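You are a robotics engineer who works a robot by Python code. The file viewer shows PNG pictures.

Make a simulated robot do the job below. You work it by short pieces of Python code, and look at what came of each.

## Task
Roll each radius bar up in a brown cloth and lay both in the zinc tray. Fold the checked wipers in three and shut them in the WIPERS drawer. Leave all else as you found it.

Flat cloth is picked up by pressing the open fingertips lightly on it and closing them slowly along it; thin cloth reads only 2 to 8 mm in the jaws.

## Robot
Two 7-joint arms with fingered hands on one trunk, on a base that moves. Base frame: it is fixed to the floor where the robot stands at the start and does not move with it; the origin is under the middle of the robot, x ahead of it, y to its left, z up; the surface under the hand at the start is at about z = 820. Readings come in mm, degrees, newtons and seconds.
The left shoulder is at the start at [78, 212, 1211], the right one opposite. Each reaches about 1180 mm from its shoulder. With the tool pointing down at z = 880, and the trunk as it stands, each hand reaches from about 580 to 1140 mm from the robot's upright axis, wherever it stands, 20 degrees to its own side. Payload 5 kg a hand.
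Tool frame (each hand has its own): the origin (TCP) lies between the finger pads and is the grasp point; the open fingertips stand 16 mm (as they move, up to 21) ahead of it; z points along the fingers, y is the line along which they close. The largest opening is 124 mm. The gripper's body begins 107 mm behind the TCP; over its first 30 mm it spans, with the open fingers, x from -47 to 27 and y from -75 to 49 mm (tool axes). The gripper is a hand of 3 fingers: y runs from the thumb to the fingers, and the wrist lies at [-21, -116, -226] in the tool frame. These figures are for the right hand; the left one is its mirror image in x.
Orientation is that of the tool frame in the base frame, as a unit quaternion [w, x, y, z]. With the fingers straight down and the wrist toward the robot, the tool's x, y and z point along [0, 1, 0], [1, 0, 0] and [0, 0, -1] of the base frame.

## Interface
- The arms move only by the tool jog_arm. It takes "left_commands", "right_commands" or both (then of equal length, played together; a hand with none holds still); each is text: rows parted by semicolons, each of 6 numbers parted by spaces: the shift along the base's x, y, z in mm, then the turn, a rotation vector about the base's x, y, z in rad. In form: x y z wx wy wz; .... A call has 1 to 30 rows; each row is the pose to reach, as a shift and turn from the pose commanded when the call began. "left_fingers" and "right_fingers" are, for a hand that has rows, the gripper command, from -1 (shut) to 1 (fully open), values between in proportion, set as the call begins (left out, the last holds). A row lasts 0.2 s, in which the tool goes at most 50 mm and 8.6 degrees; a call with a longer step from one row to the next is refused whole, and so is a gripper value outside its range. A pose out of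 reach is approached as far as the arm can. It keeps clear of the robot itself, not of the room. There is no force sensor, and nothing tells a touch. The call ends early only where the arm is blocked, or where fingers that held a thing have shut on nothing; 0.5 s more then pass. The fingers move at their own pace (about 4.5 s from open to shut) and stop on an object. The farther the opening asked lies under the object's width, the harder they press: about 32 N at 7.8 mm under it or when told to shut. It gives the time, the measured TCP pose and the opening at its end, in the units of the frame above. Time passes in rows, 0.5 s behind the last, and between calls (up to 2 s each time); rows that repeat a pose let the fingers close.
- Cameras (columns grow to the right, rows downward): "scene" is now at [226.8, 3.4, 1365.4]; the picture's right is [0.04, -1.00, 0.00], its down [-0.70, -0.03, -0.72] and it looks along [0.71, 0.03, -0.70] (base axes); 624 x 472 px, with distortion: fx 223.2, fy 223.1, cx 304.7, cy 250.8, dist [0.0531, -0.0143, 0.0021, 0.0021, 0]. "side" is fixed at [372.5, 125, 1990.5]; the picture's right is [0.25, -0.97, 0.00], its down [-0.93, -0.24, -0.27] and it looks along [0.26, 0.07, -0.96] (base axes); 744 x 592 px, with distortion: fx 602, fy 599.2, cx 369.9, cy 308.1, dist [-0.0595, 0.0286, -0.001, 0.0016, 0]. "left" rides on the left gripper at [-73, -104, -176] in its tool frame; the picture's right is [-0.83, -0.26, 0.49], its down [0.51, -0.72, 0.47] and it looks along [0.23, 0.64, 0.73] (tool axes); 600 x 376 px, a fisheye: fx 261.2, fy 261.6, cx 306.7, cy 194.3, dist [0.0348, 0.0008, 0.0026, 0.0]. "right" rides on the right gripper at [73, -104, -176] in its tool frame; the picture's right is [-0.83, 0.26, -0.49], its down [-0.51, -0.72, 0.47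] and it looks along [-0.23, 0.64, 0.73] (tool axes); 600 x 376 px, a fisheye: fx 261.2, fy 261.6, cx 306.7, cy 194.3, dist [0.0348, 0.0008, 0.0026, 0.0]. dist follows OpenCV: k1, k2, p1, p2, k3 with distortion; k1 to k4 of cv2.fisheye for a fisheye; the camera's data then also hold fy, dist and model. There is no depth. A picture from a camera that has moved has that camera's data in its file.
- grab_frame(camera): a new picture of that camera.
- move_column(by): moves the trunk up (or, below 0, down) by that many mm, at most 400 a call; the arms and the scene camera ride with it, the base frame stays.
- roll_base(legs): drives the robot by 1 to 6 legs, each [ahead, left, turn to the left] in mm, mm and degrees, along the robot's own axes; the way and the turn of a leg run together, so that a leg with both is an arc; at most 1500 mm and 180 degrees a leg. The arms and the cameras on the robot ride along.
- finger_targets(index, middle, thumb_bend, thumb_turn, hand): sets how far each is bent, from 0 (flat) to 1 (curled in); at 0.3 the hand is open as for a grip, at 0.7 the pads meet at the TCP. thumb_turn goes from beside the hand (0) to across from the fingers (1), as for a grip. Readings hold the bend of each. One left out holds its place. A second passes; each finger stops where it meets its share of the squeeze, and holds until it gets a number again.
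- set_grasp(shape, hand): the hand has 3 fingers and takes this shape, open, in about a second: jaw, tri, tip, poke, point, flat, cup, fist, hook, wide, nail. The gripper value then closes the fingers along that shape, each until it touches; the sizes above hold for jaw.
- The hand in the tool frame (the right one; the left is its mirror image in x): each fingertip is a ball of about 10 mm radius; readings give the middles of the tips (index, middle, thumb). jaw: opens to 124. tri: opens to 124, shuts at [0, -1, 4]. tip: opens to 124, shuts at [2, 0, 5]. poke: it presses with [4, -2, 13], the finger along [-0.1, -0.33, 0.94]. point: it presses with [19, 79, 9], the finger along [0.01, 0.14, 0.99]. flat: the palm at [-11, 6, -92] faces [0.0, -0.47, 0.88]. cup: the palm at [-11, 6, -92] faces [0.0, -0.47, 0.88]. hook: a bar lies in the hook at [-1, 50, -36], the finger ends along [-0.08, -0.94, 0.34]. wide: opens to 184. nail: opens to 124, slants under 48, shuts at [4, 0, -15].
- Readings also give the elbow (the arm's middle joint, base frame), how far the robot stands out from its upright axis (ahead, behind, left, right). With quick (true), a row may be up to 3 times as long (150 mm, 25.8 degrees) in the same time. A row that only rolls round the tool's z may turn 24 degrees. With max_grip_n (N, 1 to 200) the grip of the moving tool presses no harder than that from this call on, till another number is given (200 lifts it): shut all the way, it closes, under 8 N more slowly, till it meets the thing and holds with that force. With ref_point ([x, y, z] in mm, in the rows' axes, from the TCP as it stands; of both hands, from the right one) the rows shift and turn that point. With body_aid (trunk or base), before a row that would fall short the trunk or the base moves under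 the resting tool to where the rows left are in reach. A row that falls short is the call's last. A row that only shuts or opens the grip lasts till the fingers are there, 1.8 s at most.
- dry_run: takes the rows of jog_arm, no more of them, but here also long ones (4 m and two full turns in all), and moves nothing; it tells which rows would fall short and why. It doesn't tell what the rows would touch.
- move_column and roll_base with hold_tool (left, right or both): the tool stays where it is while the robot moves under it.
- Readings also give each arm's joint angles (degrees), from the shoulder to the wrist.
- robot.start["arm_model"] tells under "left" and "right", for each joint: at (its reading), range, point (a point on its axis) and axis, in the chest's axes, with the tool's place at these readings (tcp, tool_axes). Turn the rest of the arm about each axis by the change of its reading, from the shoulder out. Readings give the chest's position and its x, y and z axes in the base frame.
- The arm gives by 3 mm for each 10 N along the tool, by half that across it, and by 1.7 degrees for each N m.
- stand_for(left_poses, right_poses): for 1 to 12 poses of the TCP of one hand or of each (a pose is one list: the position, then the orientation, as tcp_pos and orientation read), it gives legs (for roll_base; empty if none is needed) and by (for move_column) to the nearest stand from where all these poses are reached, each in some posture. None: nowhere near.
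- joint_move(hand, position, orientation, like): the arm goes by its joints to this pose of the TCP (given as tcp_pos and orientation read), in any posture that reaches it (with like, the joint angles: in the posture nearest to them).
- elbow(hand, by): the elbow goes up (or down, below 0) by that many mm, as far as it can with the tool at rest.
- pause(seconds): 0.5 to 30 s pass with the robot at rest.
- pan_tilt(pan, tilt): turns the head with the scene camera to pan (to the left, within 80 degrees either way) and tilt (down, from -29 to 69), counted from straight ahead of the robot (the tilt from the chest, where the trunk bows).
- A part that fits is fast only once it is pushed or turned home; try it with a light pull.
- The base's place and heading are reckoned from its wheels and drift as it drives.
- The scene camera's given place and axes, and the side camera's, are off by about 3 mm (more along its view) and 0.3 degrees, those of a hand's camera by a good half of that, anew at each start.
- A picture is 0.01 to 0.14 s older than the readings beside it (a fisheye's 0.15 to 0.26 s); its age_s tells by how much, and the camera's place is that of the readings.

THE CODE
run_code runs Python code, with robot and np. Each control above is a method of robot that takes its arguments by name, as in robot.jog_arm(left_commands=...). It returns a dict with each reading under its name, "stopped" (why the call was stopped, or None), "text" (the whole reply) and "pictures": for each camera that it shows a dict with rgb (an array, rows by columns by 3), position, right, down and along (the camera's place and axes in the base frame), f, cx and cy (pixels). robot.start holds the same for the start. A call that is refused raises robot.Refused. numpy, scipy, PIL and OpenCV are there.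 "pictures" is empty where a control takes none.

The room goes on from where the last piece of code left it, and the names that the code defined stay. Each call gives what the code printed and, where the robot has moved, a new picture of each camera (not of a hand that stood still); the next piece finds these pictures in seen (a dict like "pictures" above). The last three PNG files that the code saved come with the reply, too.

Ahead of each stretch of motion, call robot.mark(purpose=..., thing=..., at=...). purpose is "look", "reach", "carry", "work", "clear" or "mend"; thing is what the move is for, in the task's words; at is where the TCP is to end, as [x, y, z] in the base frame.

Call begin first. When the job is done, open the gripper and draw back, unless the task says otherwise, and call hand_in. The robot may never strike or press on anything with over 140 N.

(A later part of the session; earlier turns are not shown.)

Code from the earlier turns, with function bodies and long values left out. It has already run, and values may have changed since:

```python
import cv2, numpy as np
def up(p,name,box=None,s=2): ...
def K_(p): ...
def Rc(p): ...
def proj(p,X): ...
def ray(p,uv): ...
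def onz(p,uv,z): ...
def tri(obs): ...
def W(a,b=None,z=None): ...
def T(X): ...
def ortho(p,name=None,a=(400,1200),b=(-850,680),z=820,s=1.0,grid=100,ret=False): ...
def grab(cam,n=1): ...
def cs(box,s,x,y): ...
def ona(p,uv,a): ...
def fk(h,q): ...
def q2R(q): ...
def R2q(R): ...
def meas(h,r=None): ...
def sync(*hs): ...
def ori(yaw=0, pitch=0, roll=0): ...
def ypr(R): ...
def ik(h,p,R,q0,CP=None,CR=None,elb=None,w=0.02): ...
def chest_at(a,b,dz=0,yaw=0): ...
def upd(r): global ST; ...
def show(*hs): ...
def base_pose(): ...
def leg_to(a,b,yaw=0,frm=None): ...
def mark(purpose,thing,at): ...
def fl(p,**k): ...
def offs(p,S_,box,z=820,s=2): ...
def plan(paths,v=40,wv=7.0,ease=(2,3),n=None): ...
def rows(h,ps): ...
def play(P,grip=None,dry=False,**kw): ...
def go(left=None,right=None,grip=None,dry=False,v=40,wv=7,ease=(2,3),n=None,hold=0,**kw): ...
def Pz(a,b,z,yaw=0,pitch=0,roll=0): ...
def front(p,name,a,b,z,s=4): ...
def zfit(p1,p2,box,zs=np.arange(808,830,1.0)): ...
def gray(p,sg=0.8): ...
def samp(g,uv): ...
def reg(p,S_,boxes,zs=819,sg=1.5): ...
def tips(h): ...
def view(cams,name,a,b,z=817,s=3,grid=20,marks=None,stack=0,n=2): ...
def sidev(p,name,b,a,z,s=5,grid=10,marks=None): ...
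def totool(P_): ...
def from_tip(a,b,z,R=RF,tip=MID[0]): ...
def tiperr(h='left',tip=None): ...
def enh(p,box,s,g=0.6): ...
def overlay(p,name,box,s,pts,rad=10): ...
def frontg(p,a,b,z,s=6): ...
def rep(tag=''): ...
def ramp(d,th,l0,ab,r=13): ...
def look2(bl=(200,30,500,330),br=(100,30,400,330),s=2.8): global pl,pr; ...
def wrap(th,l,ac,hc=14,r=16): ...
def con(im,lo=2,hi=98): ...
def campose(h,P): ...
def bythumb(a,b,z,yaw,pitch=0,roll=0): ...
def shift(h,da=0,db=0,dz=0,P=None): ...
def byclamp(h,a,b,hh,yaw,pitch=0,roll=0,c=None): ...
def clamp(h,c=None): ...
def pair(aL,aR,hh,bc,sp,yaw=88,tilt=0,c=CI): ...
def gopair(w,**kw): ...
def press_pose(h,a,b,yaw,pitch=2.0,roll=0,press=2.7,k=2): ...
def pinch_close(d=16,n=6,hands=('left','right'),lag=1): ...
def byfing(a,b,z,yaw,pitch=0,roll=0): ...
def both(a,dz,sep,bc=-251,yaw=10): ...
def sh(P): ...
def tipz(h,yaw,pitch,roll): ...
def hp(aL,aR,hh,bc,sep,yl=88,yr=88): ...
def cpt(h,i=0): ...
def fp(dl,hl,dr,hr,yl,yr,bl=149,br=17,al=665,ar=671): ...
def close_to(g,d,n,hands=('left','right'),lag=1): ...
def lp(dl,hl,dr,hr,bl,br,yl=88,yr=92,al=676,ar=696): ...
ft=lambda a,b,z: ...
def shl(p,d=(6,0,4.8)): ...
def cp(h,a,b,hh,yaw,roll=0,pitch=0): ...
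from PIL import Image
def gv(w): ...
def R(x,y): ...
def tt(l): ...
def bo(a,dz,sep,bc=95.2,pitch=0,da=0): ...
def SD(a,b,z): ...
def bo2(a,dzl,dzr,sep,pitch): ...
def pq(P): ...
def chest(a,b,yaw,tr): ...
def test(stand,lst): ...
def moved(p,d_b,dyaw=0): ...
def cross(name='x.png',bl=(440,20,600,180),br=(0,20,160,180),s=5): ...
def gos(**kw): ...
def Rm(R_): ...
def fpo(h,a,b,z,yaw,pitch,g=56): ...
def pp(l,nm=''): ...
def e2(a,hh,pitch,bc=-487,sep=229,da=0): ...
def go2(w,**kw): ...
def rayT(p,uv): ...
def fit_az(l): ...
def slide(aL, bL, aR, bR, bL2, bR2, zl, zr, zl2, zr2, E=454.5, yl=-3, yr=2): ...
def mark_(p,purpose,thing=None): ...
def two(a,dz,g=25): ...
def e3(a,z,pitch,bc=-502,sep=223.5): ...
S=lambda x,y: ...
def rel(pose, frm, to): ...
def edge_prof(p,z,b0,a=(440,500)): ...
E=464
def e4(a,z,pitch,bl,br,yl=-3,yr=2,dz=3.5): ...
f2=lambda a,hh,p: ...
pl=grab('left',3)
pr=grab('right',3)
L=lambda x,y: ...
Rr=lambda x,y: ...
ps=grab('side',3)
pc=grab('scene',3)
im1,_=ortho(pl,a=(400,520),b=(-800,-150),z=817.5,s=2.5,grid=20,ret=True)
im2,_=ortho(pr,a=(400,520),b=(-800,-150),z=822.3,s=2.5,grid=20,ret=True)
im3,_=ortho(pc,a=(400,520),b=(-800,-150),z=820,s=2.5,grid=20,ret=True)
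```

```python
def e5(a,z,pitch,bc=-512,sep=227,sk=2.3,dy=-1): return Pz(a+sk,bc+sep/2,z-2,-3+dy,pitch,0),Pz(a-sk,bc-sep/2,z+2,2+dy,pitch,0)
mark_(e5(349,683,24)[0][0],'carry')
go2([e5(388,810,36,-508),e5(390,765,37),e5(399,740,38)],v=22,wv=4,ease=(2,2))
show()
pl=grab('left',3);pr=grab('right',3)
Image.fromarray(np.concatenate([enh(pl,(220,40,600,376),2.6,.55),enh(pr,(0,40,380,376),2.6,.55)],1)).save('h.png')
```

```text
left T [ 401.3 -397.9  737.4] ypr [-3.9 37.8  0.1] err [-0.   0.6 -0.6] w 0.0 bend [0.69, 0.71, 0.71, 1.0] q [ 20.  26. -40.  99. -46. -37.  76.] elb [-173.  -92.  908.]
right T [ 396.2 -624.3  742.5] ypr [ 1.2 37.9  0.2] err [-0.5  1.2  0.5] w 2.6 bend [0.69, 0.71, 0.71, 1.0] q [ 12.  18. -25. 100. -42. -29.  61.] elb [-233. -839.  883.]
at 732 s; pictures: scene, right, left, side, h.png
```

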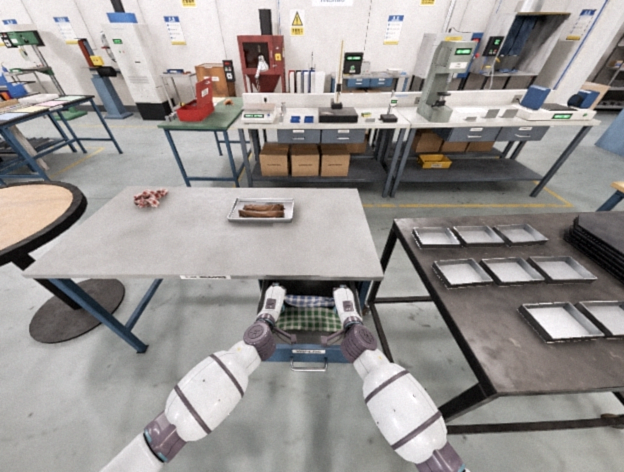

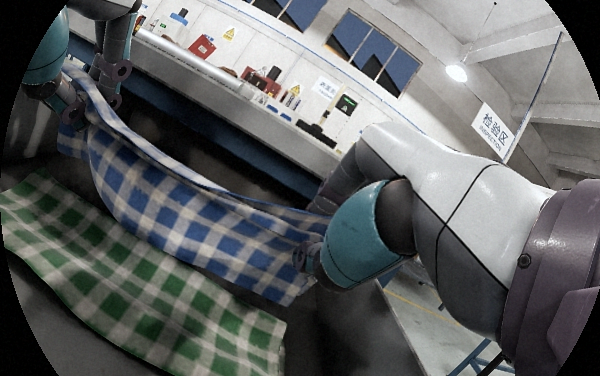

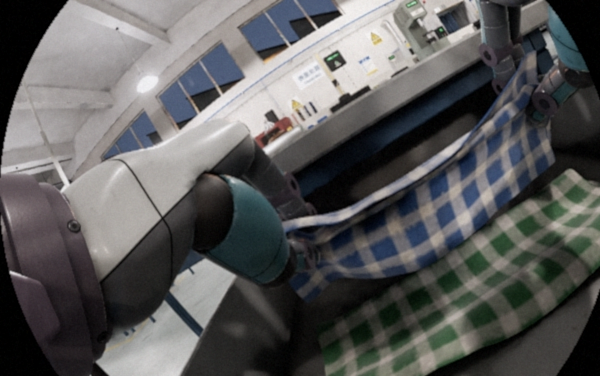

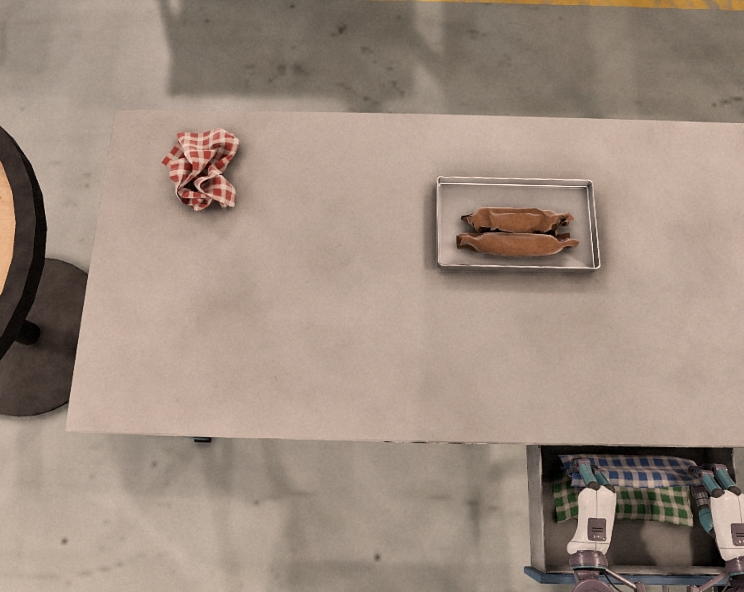

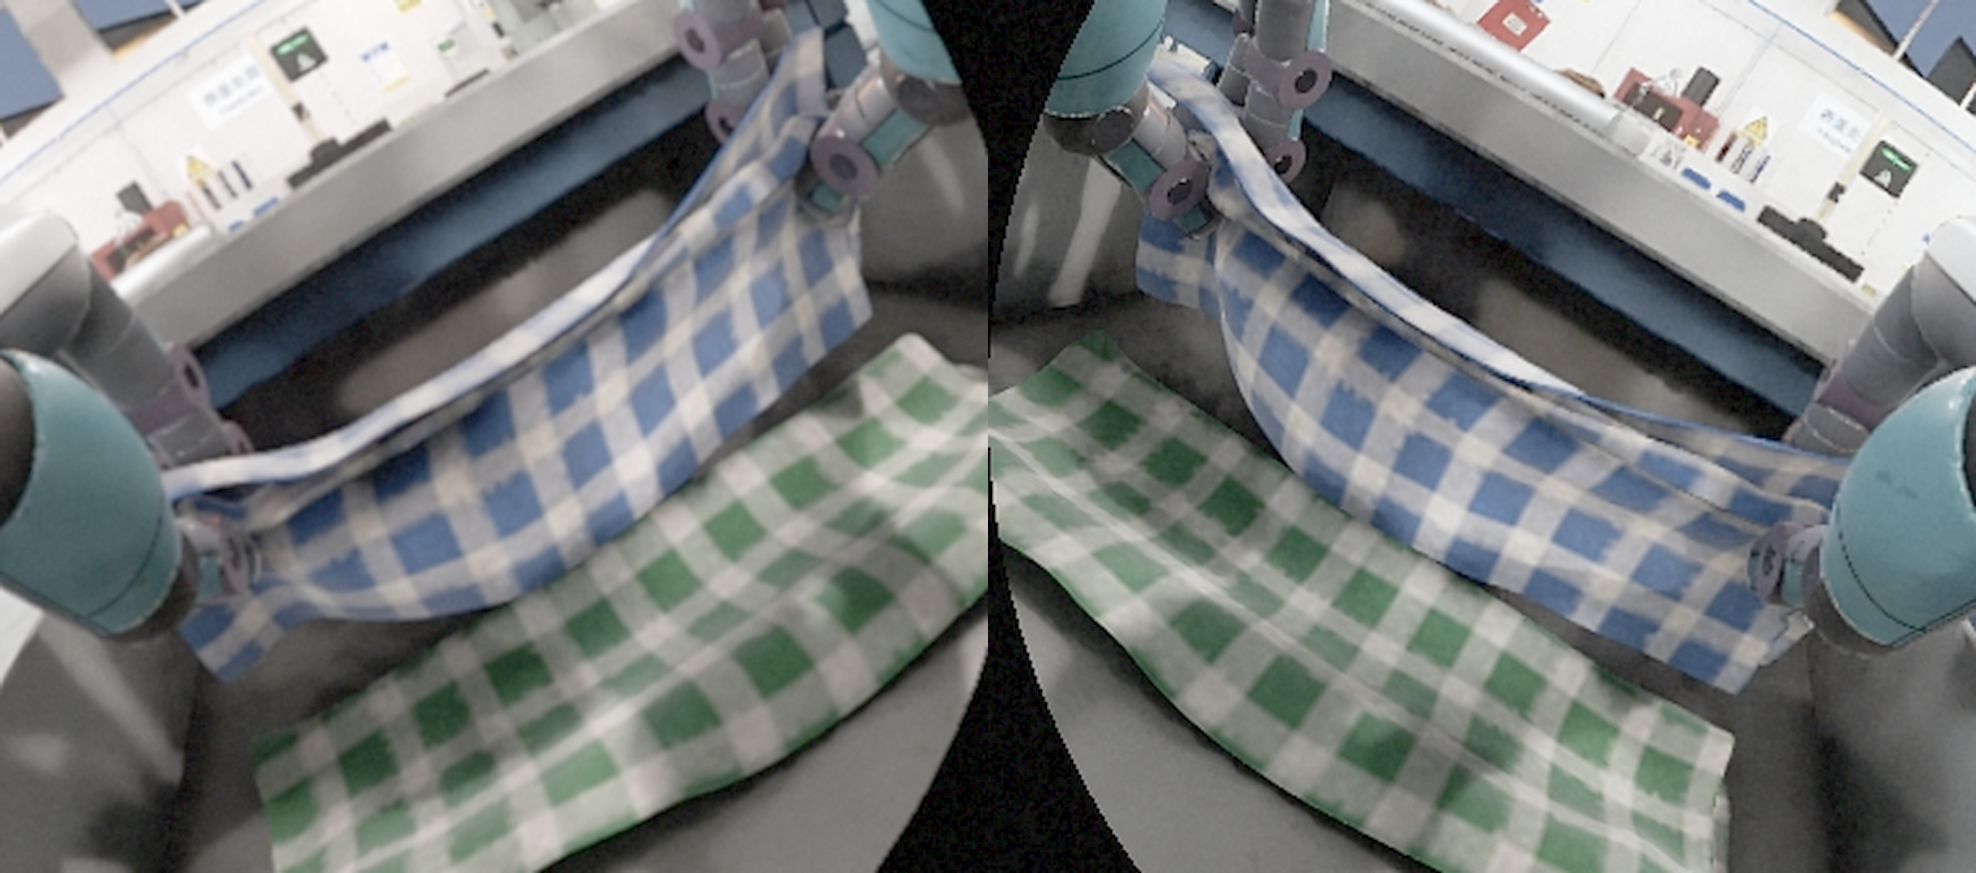

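```python
for nm,l,r_ in [('LL',L(228,681),Rr(1138,290)),('LR',L(872,317),Rr(1740,692)),('gFL',L(251,738),Rr(1102,332)),('gFR',L(912,333),Rr(1733,738)),('bm1',L(503,577),Rr(1352,490)),('bm2',L(572,543),Rr(1432,533)),('bm3',L(640,494),Rr(1510,572)),('bm4',L(703,440),Rr(1585,607))]:
    X,e=tri([(pl,l),(pr,r_)]); print(nm,T(X).round(1),e)
```

```text
LL [ 421.9 -357.7  676.9] [array([0.1, 0.3]), array([ 0.2, -0.2])]
LR [ 405.2 -648.3  671.6] [array([-2.3, -3. ]), array([-1.6,  3.5])]
gFL [ 406.7 -356.8  659.3] [array([-0.3, -0.4]), array([-0.2,  0.4])]
gFR [ 384.7 -648.1  667.4] [array([-1.9, -2.2]), array([-1.1,  2.8])]
bm1 [ 460.4 -470.9  631.7] [array([-0.3, -0.2]), array([-0. ,  0.3])]
bm2 [ 480.6 -509.1  616.8] [array([-1.6, -2.5]), array([-1.4,  2.6])]
bm3 [ 484.2 -551.2  616.9] [array([-1.9, -3. ]), array([-1.7,  3.1])]
bm4 [ 479.2 -591.1  624.2] [array([-1.8, -2.6]), array([-1.4,  2.9])]
at 732 s; pictures: none, as the robot has not moved
```

```python
go2([e5(398,726,38),e5(384,715,35),e5(365,704,30),e5(347,688,25)],v=13,wv=4,ease=(2,2))
show()
pl=grab('left',3);pr=grab('right',3)
Image.fromarray(np.concatenate([enh(pl,(220,40,600,320),2.6,.5),enh(pr,(0,40,380,320),2.6,.5)],1)).save('h.png')
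Image.fromarray(enh(grab('side',4),(520,440,744,592),5,.6)).save('s.png')
```

```text
left T [ 349.7 -397.3  686. ] ypr [-3.9 25.1 -0. ] err [0.4 1.2 0. ] w 0.0 bend [0.69, 0.71, 0.71, 1.0] q [ 20.  29. -44. 101. -30. -44.  67.] elb [-176.  -72.  917.]
right T [ 345.  -624.6  691.2] ypr [ 1.  25.3  0. ] err [0.3 0.9 1.2] w 2.6 bend [0.69, 0.71, 0.71, 1.0] q [ 12.  23. -30. 102. -28. -40.  55.] elb [-234. -876.  895.]
at 734 s; pictures: scene, right, left, side, h.png, s.png
```

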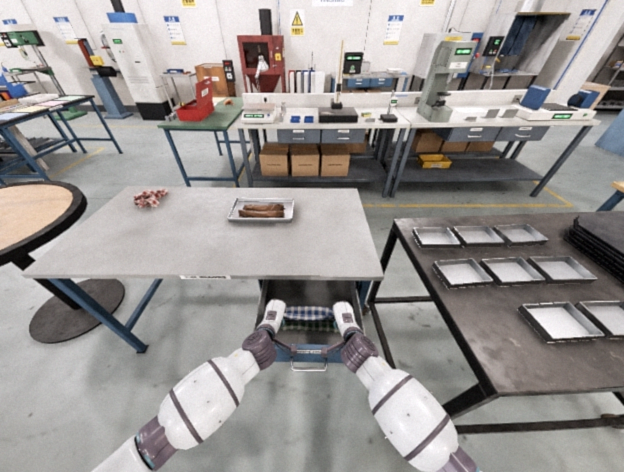

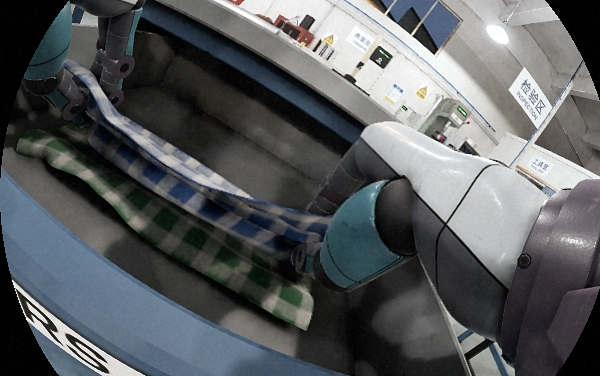

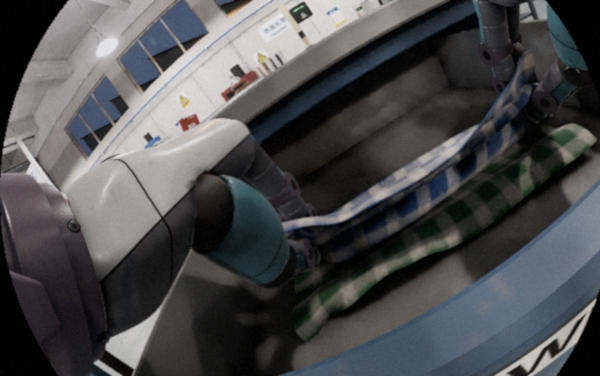

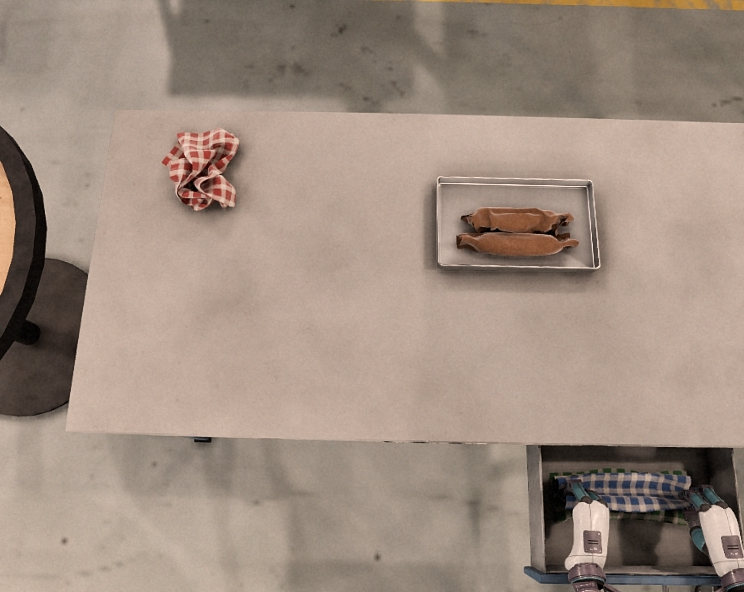

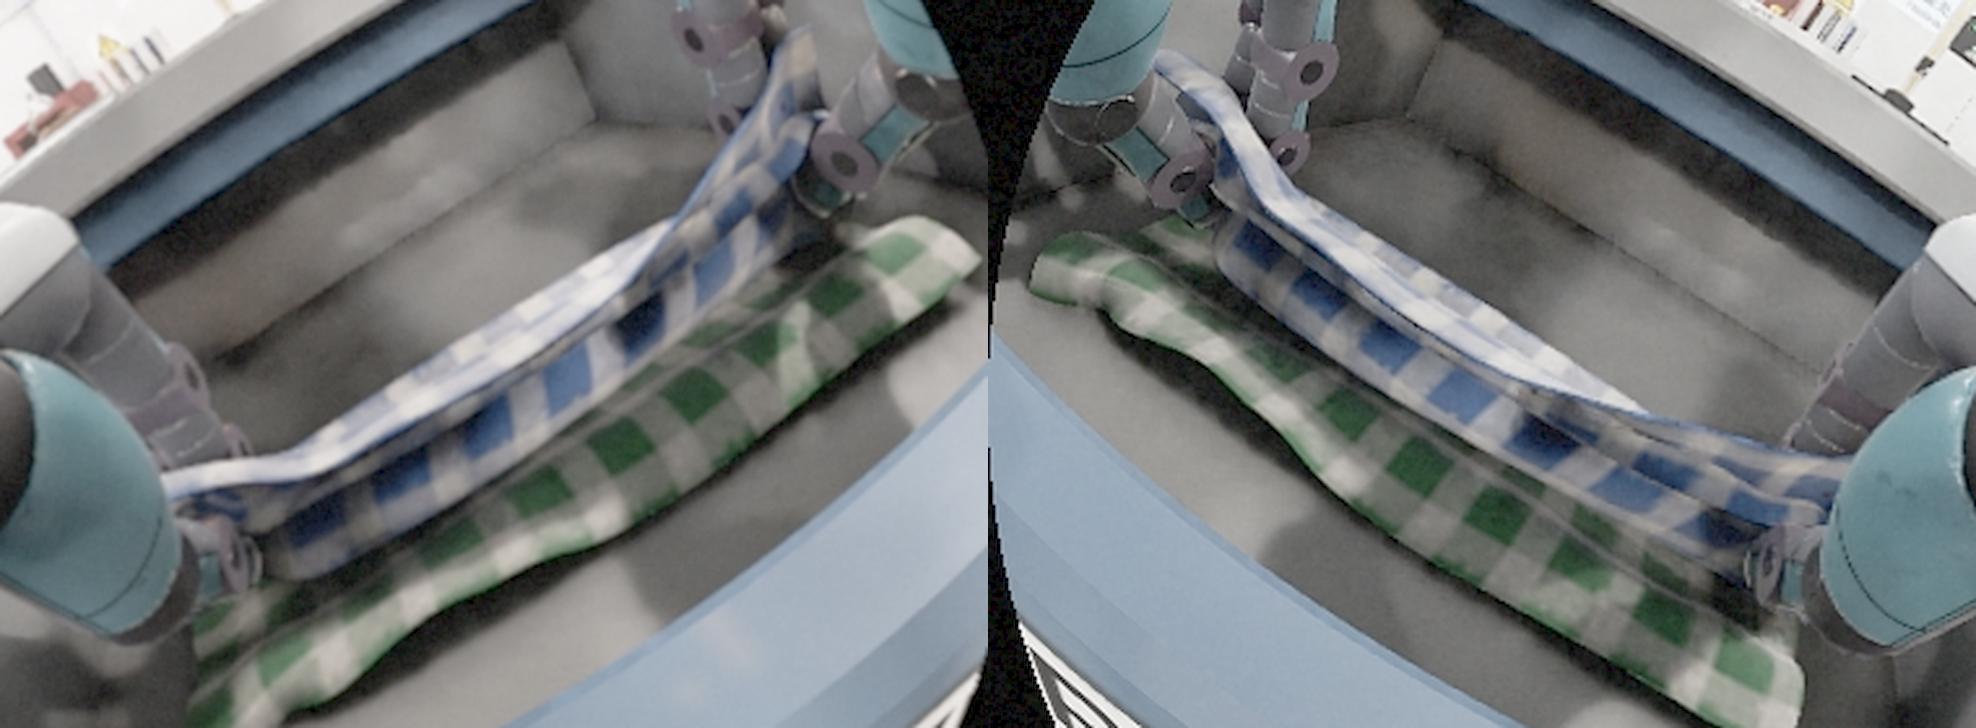

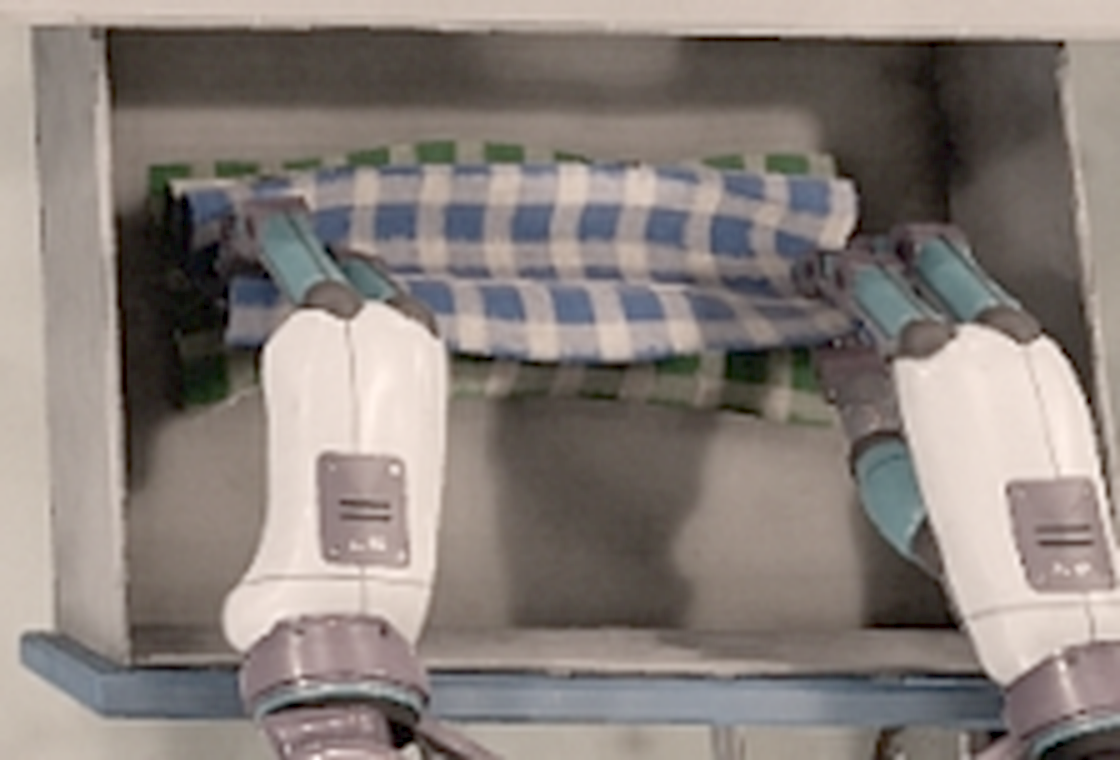

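```python
mark_(e5(314,780,10)[0][0],'clear')
go2([e5(342,696,23)],grip={'left':46,'right':46},n=6,ease=(1,1))
go2([e5(319,701,15),e5(306,722,12),e5(312,785,10)],v=18,wv=5,ease=(2,2))
show()
pl=grab('left',3);pr=grab('right',3)
Image.fromarray(np.concatenate([enh(pl,(220,40,600,376),2.6,.55),enh(pr,(0,40,380,376),2.6,.55)],1)).save('h.png')
Image.fromarray(enh(grab('side',4),(520,440,744,592),5,.6)).save('s.png')
```

```text
left T [ 314.3 -397.2  783.3] ypr [-4.  10.2 -0.1] err [0.  1.3 0.3] w 47.0 bend [0.55, 0.55, 0.55, 1.0] q [ 28.  35. -46. 116.  -2. -67.  53.] elb [-123.  -28.  953.]
right T [ 309.9 -624.7  787.6] ypr [ 1.  10.3 -0.1] err [0.2 0.8 0.6] w 47.4 bend [0.55, 0.55, 0.54, 1.0] q [ 19.  30. -33. 118.  -3. -67.  43.] elb [-184. -924.  921.]
at 738 s; pictures: scene, right, left, side, h.png, s.png
```

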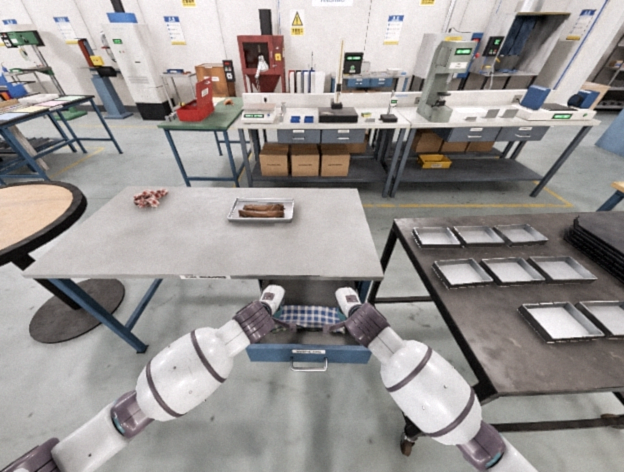

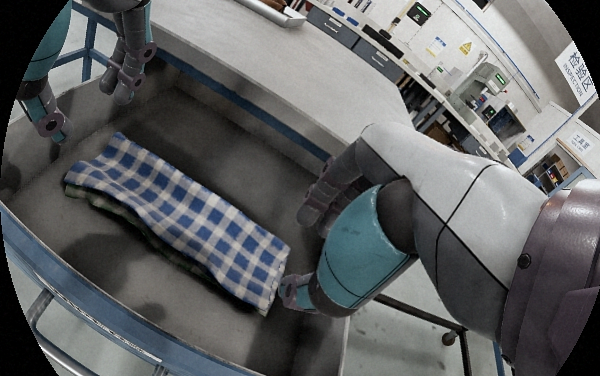

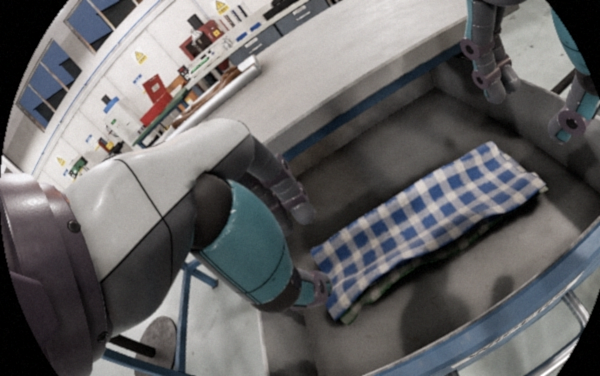

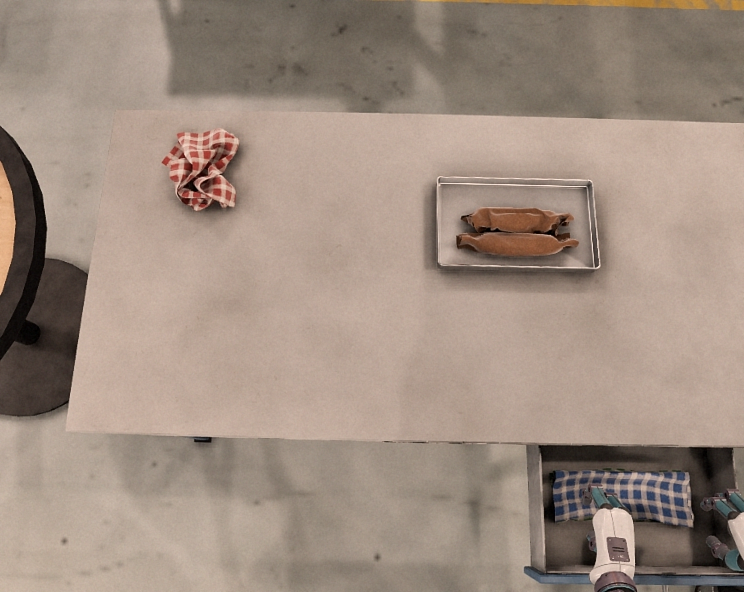

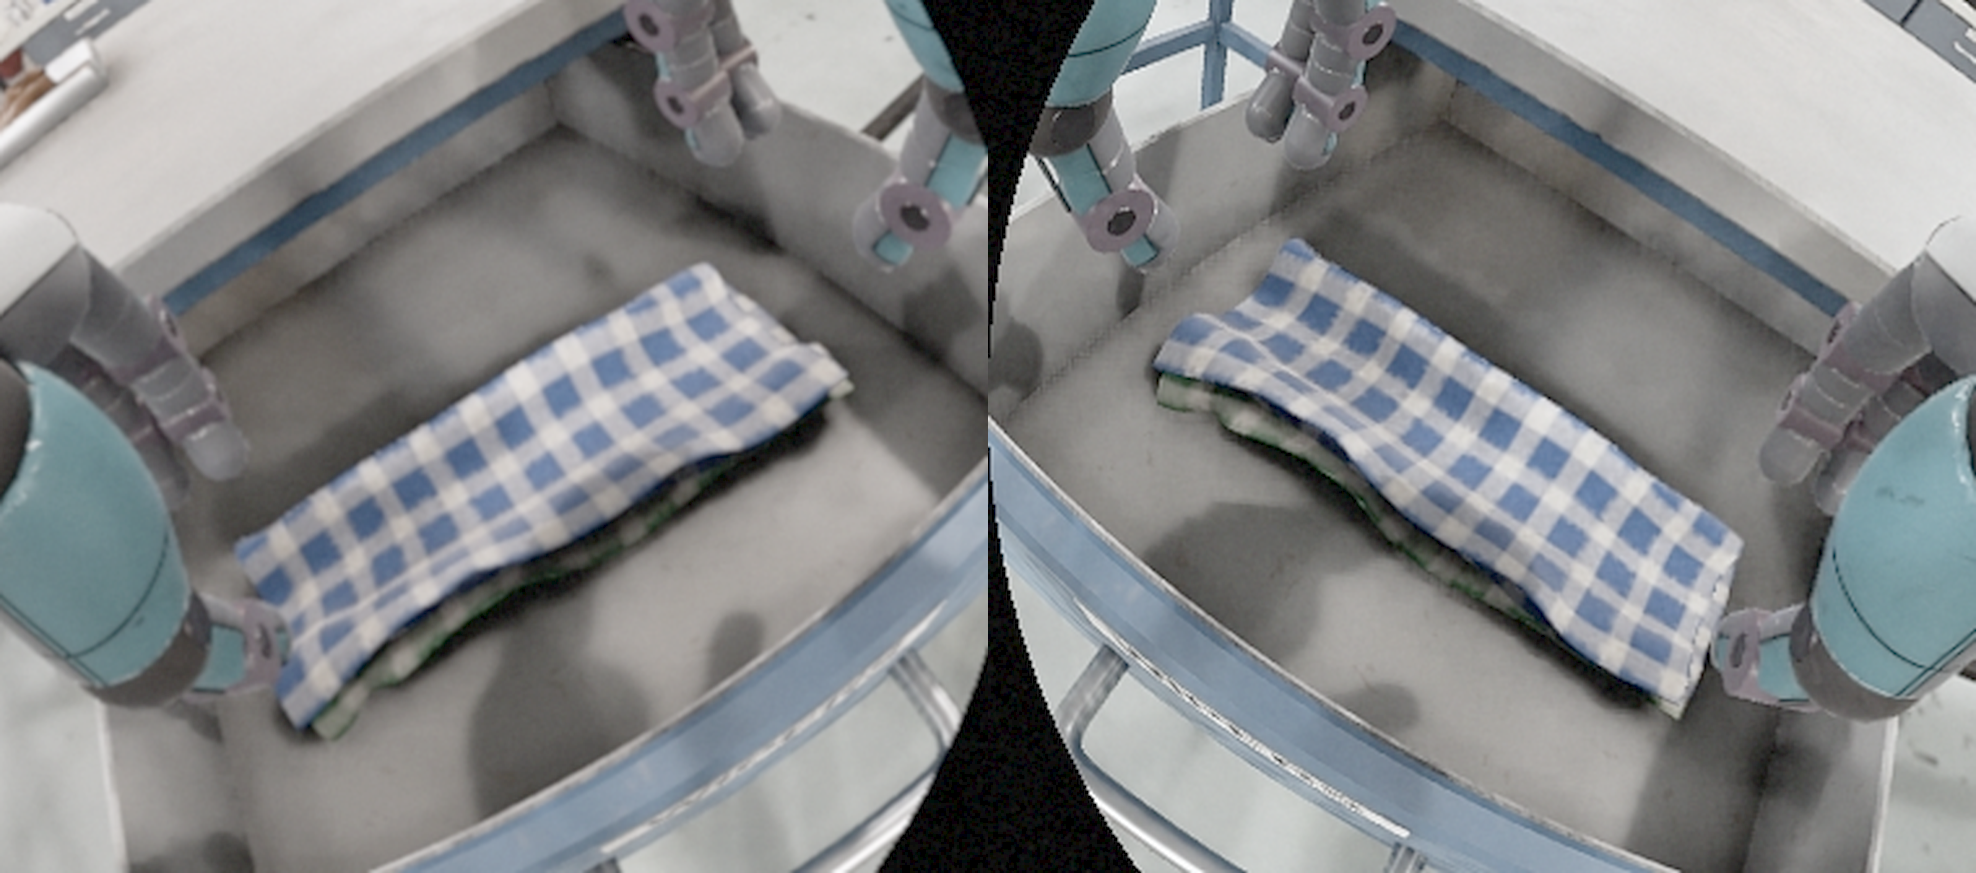

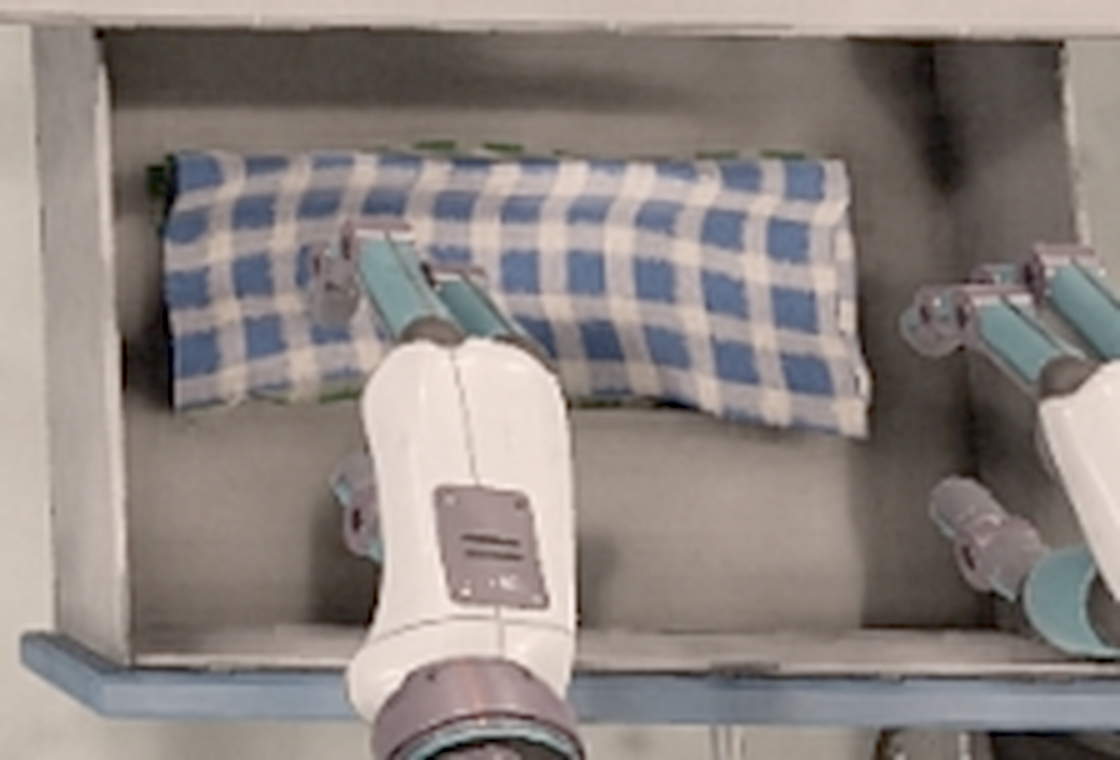

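```python
ps=grab('side',10)
Image.fromarray(enh(ps,(152,118,252,222),11,.8)).save('s.png')
view([ps],'v.png',(890,1150),(300,560),835,4.5)
```

```text
at 738 s; pictures: s.png, v.png
```

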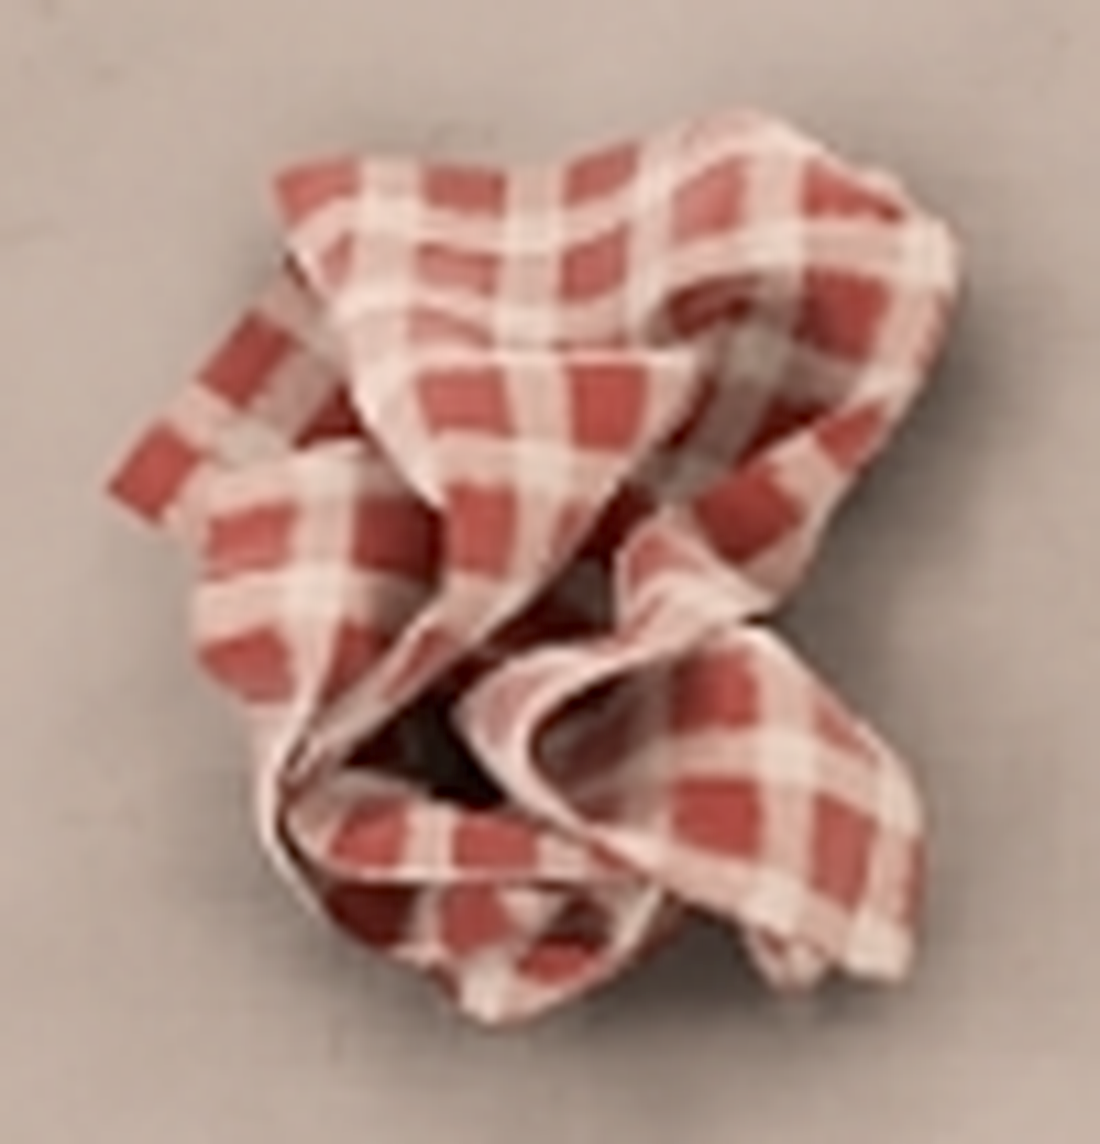

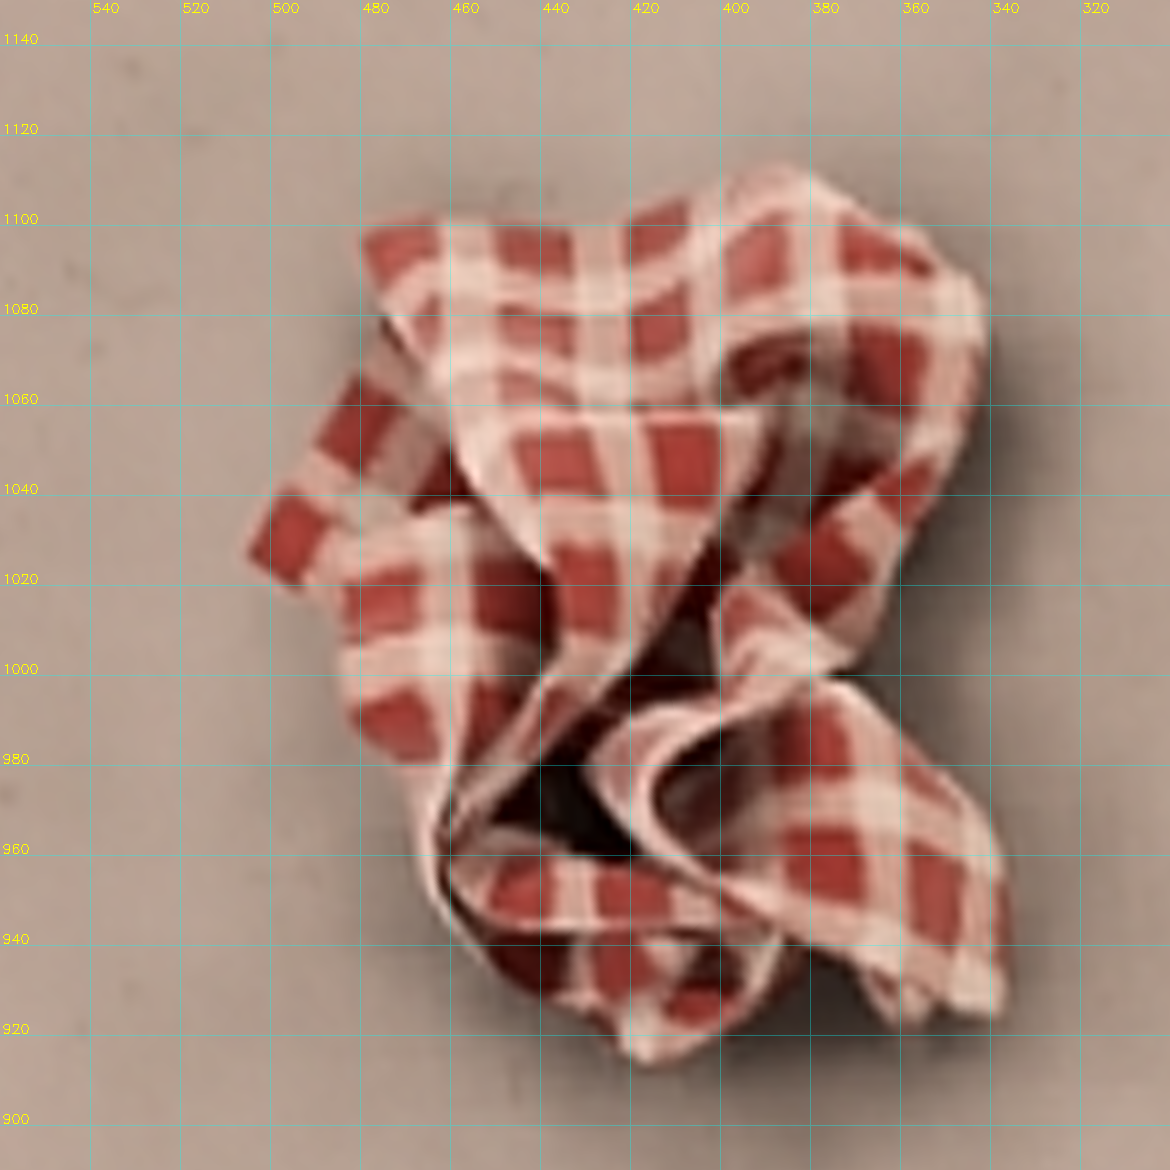

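```python
qL=np.array([58,33,-52,99,29,-78,46.]);qR=np.array([50,26,-37,99,22,-82,36.])
for ba in (-20,40,90):
  for tr in (120,0):
    CP,CR=chest(ba,410,0,tr)
    out=[]
    for h,q0,ps_ in (('left',qL,[(1027,497,830,0,0),(1027,497,830,-45,0),(1027,497,830,-60,20),(1027,497,830,40,0),(850,450,1330,0,40)]),('right',qR,[(930,345,850,0,0),(930,345,850,30,30),(850,400,1030,45,60)])):
        for x in ps_:
            p,R_=Pz(*x); q,e,pts=ik(h,p,R_,q0,CP,CR); out.append((round(e,1),int(q[3])))
    print(ba,tr,out)
```

```text
-20 120 [(np.float64(19.6), 8), (np.float64(52.7), 8), (np.float64(60.5), 8), (np.float64(39.5), 8), (np.float64(0.0), 103), (np.float64(0.0), 54), (np.float64(0.0), 63), (np.float64(0.0), 83)]
-20 0 [(np.float64(0.0), 46), (np.float64(0.0), 22), (np.float64(0.0), 17), (np.float64(0.0), 34), (np.float64(0.0), 104), (np.float64(0.0), 73), (np.float64(0.0), 83), (np.float64(0.0), 99)]
40 120 [(np.float64(0.0), 40), (np.float64(5.7), 8), (np.float64(14.8), 8), (np.float64(0.0), 24), (np.float64(0.0), 113), (np.float64(0.0), 70), (np.float64(0.0), 76), (np.float64(0.0), 94)]
40 0 [(np.float64(0.0), 64), (np.float64(0.0), 52), (np.float64(0.0), 50), (np.float64(0.0), 57), (np.float64(0.0), 113), (np.float64(0.0), 86), (np.float64(0.0), 94), (np.float64(0.0), 109)]
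90 120 [(np.float64(0.0), 57), (np.float64(0.0), 42), (np.float64(0.0), 37), (np.float64(0.0), 48), (np.float64(0.0), 120), (np.float64(0.0), 80), (np.float64(0.0), 85), (np.float64(0.0), 102)]
90 0 [(np.float64(0.0), 76), (np.float64(0.0), 66), (np.float64(0.0), 65), (np.float64(0.0), 70), (np.float64(0.0), 120), (np.float64(0.0), 95), (np.float64(0.0), 102), (np.float64(0.0), 116)]
at 738 s; pictures: none, as the robot has not moved
```

```python
THING='red checked wiper'
SR=(70,410,0); cur=base_pose()
Lp=rel(Pz(850,530,965,-8,5),SR,cur); Rp=rel(Pz(840,290,965,8,5),SR,cur)
print(T(Lp[0]),T(Rp[0]))
a,b=e5(345,880,6)
mark_(Pz(850,530,965)[0],'reach')
gos(left=[a,Lp],right=[b,Rp],grip={'left':44,'right':44},v=40)
mid=(-245,-10,0)
r=upd(robot.roll_base(legs=[leg_to(*mid),leg_to(*SR,frm=mid)])); sync(); print(base_pose())
show()
pl=grab('left',5);pr=grab('right',5);pc=grab('scene',5)
for p in (pl,pr,pc): print(proj(p,W(1010,420,835)))
```

```text
[ 505.6 -375.4  965. ] [ 494.4 -615.4  965. ]
(np.float64(72.58531594966215), np.float64(405.977021404522), -1.0)
left T [854.8 517.4 964.5] ypr [-8.8  5.  -0.2] err [0. 0. 0.] w 44.2 bend [0.56, 0.56, 0.56, 1.0] q [ 55.  30. -39. 101.  26. -77.  34.] elb [ 406.  831. 1034.]
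right T [841.6 277.2 965.7] ypr [ 7.1  5.  -0.1] err [0. 0. 0.] w 44.5 bend [0.56, 0.56, 0.55, 1.0] q [ 49.  23. -30. 103.  20. -82.  26.] elb [376.  19. 990.]
[[364.  169.8]]
[[227.3 148.5]]
[[299.  238.7]]
at 749 s; pictures: scene, right, left, side
```

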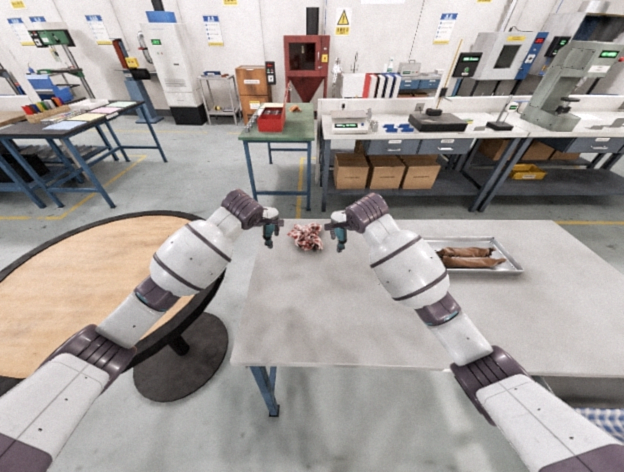

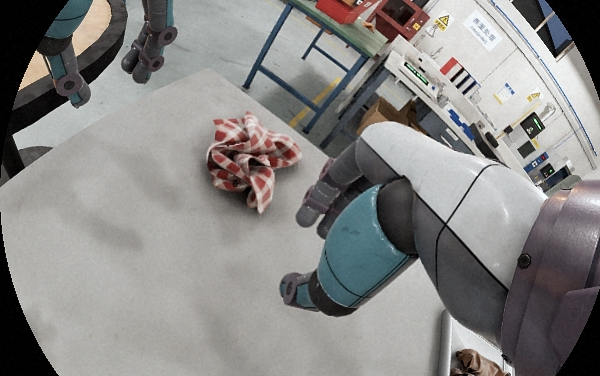

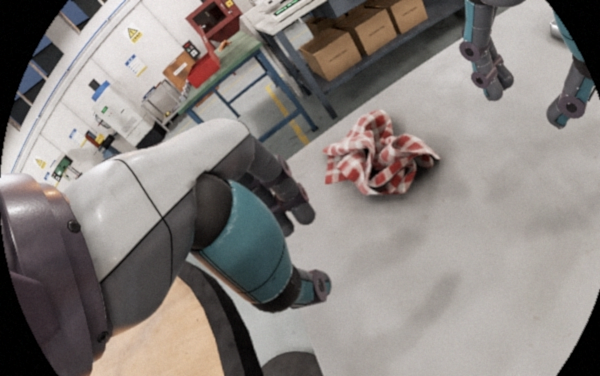

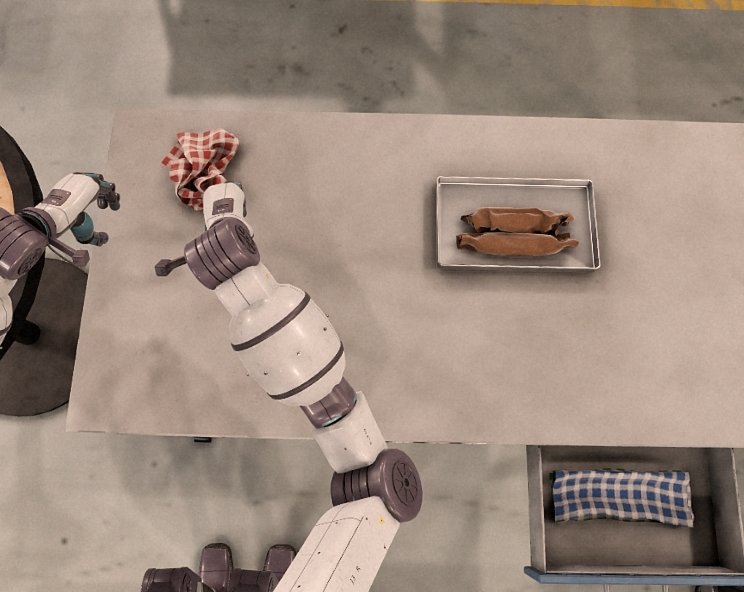

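```python
pl=grab('left',10);pr=grab('right',10);pc=grab('scene',10)
Image.fromarray(np.concatenate([enh(pl,(315,100,445,220),7.5,.8),enh(pr,(190,100,320,220),7.5,.8)],1)).save('h.png')
Image.fromarray(enh(pc,(280,212,335,262),14,.8)).save('c.png')
```

```text
at 749 s; pictures: h.png, c.png
```

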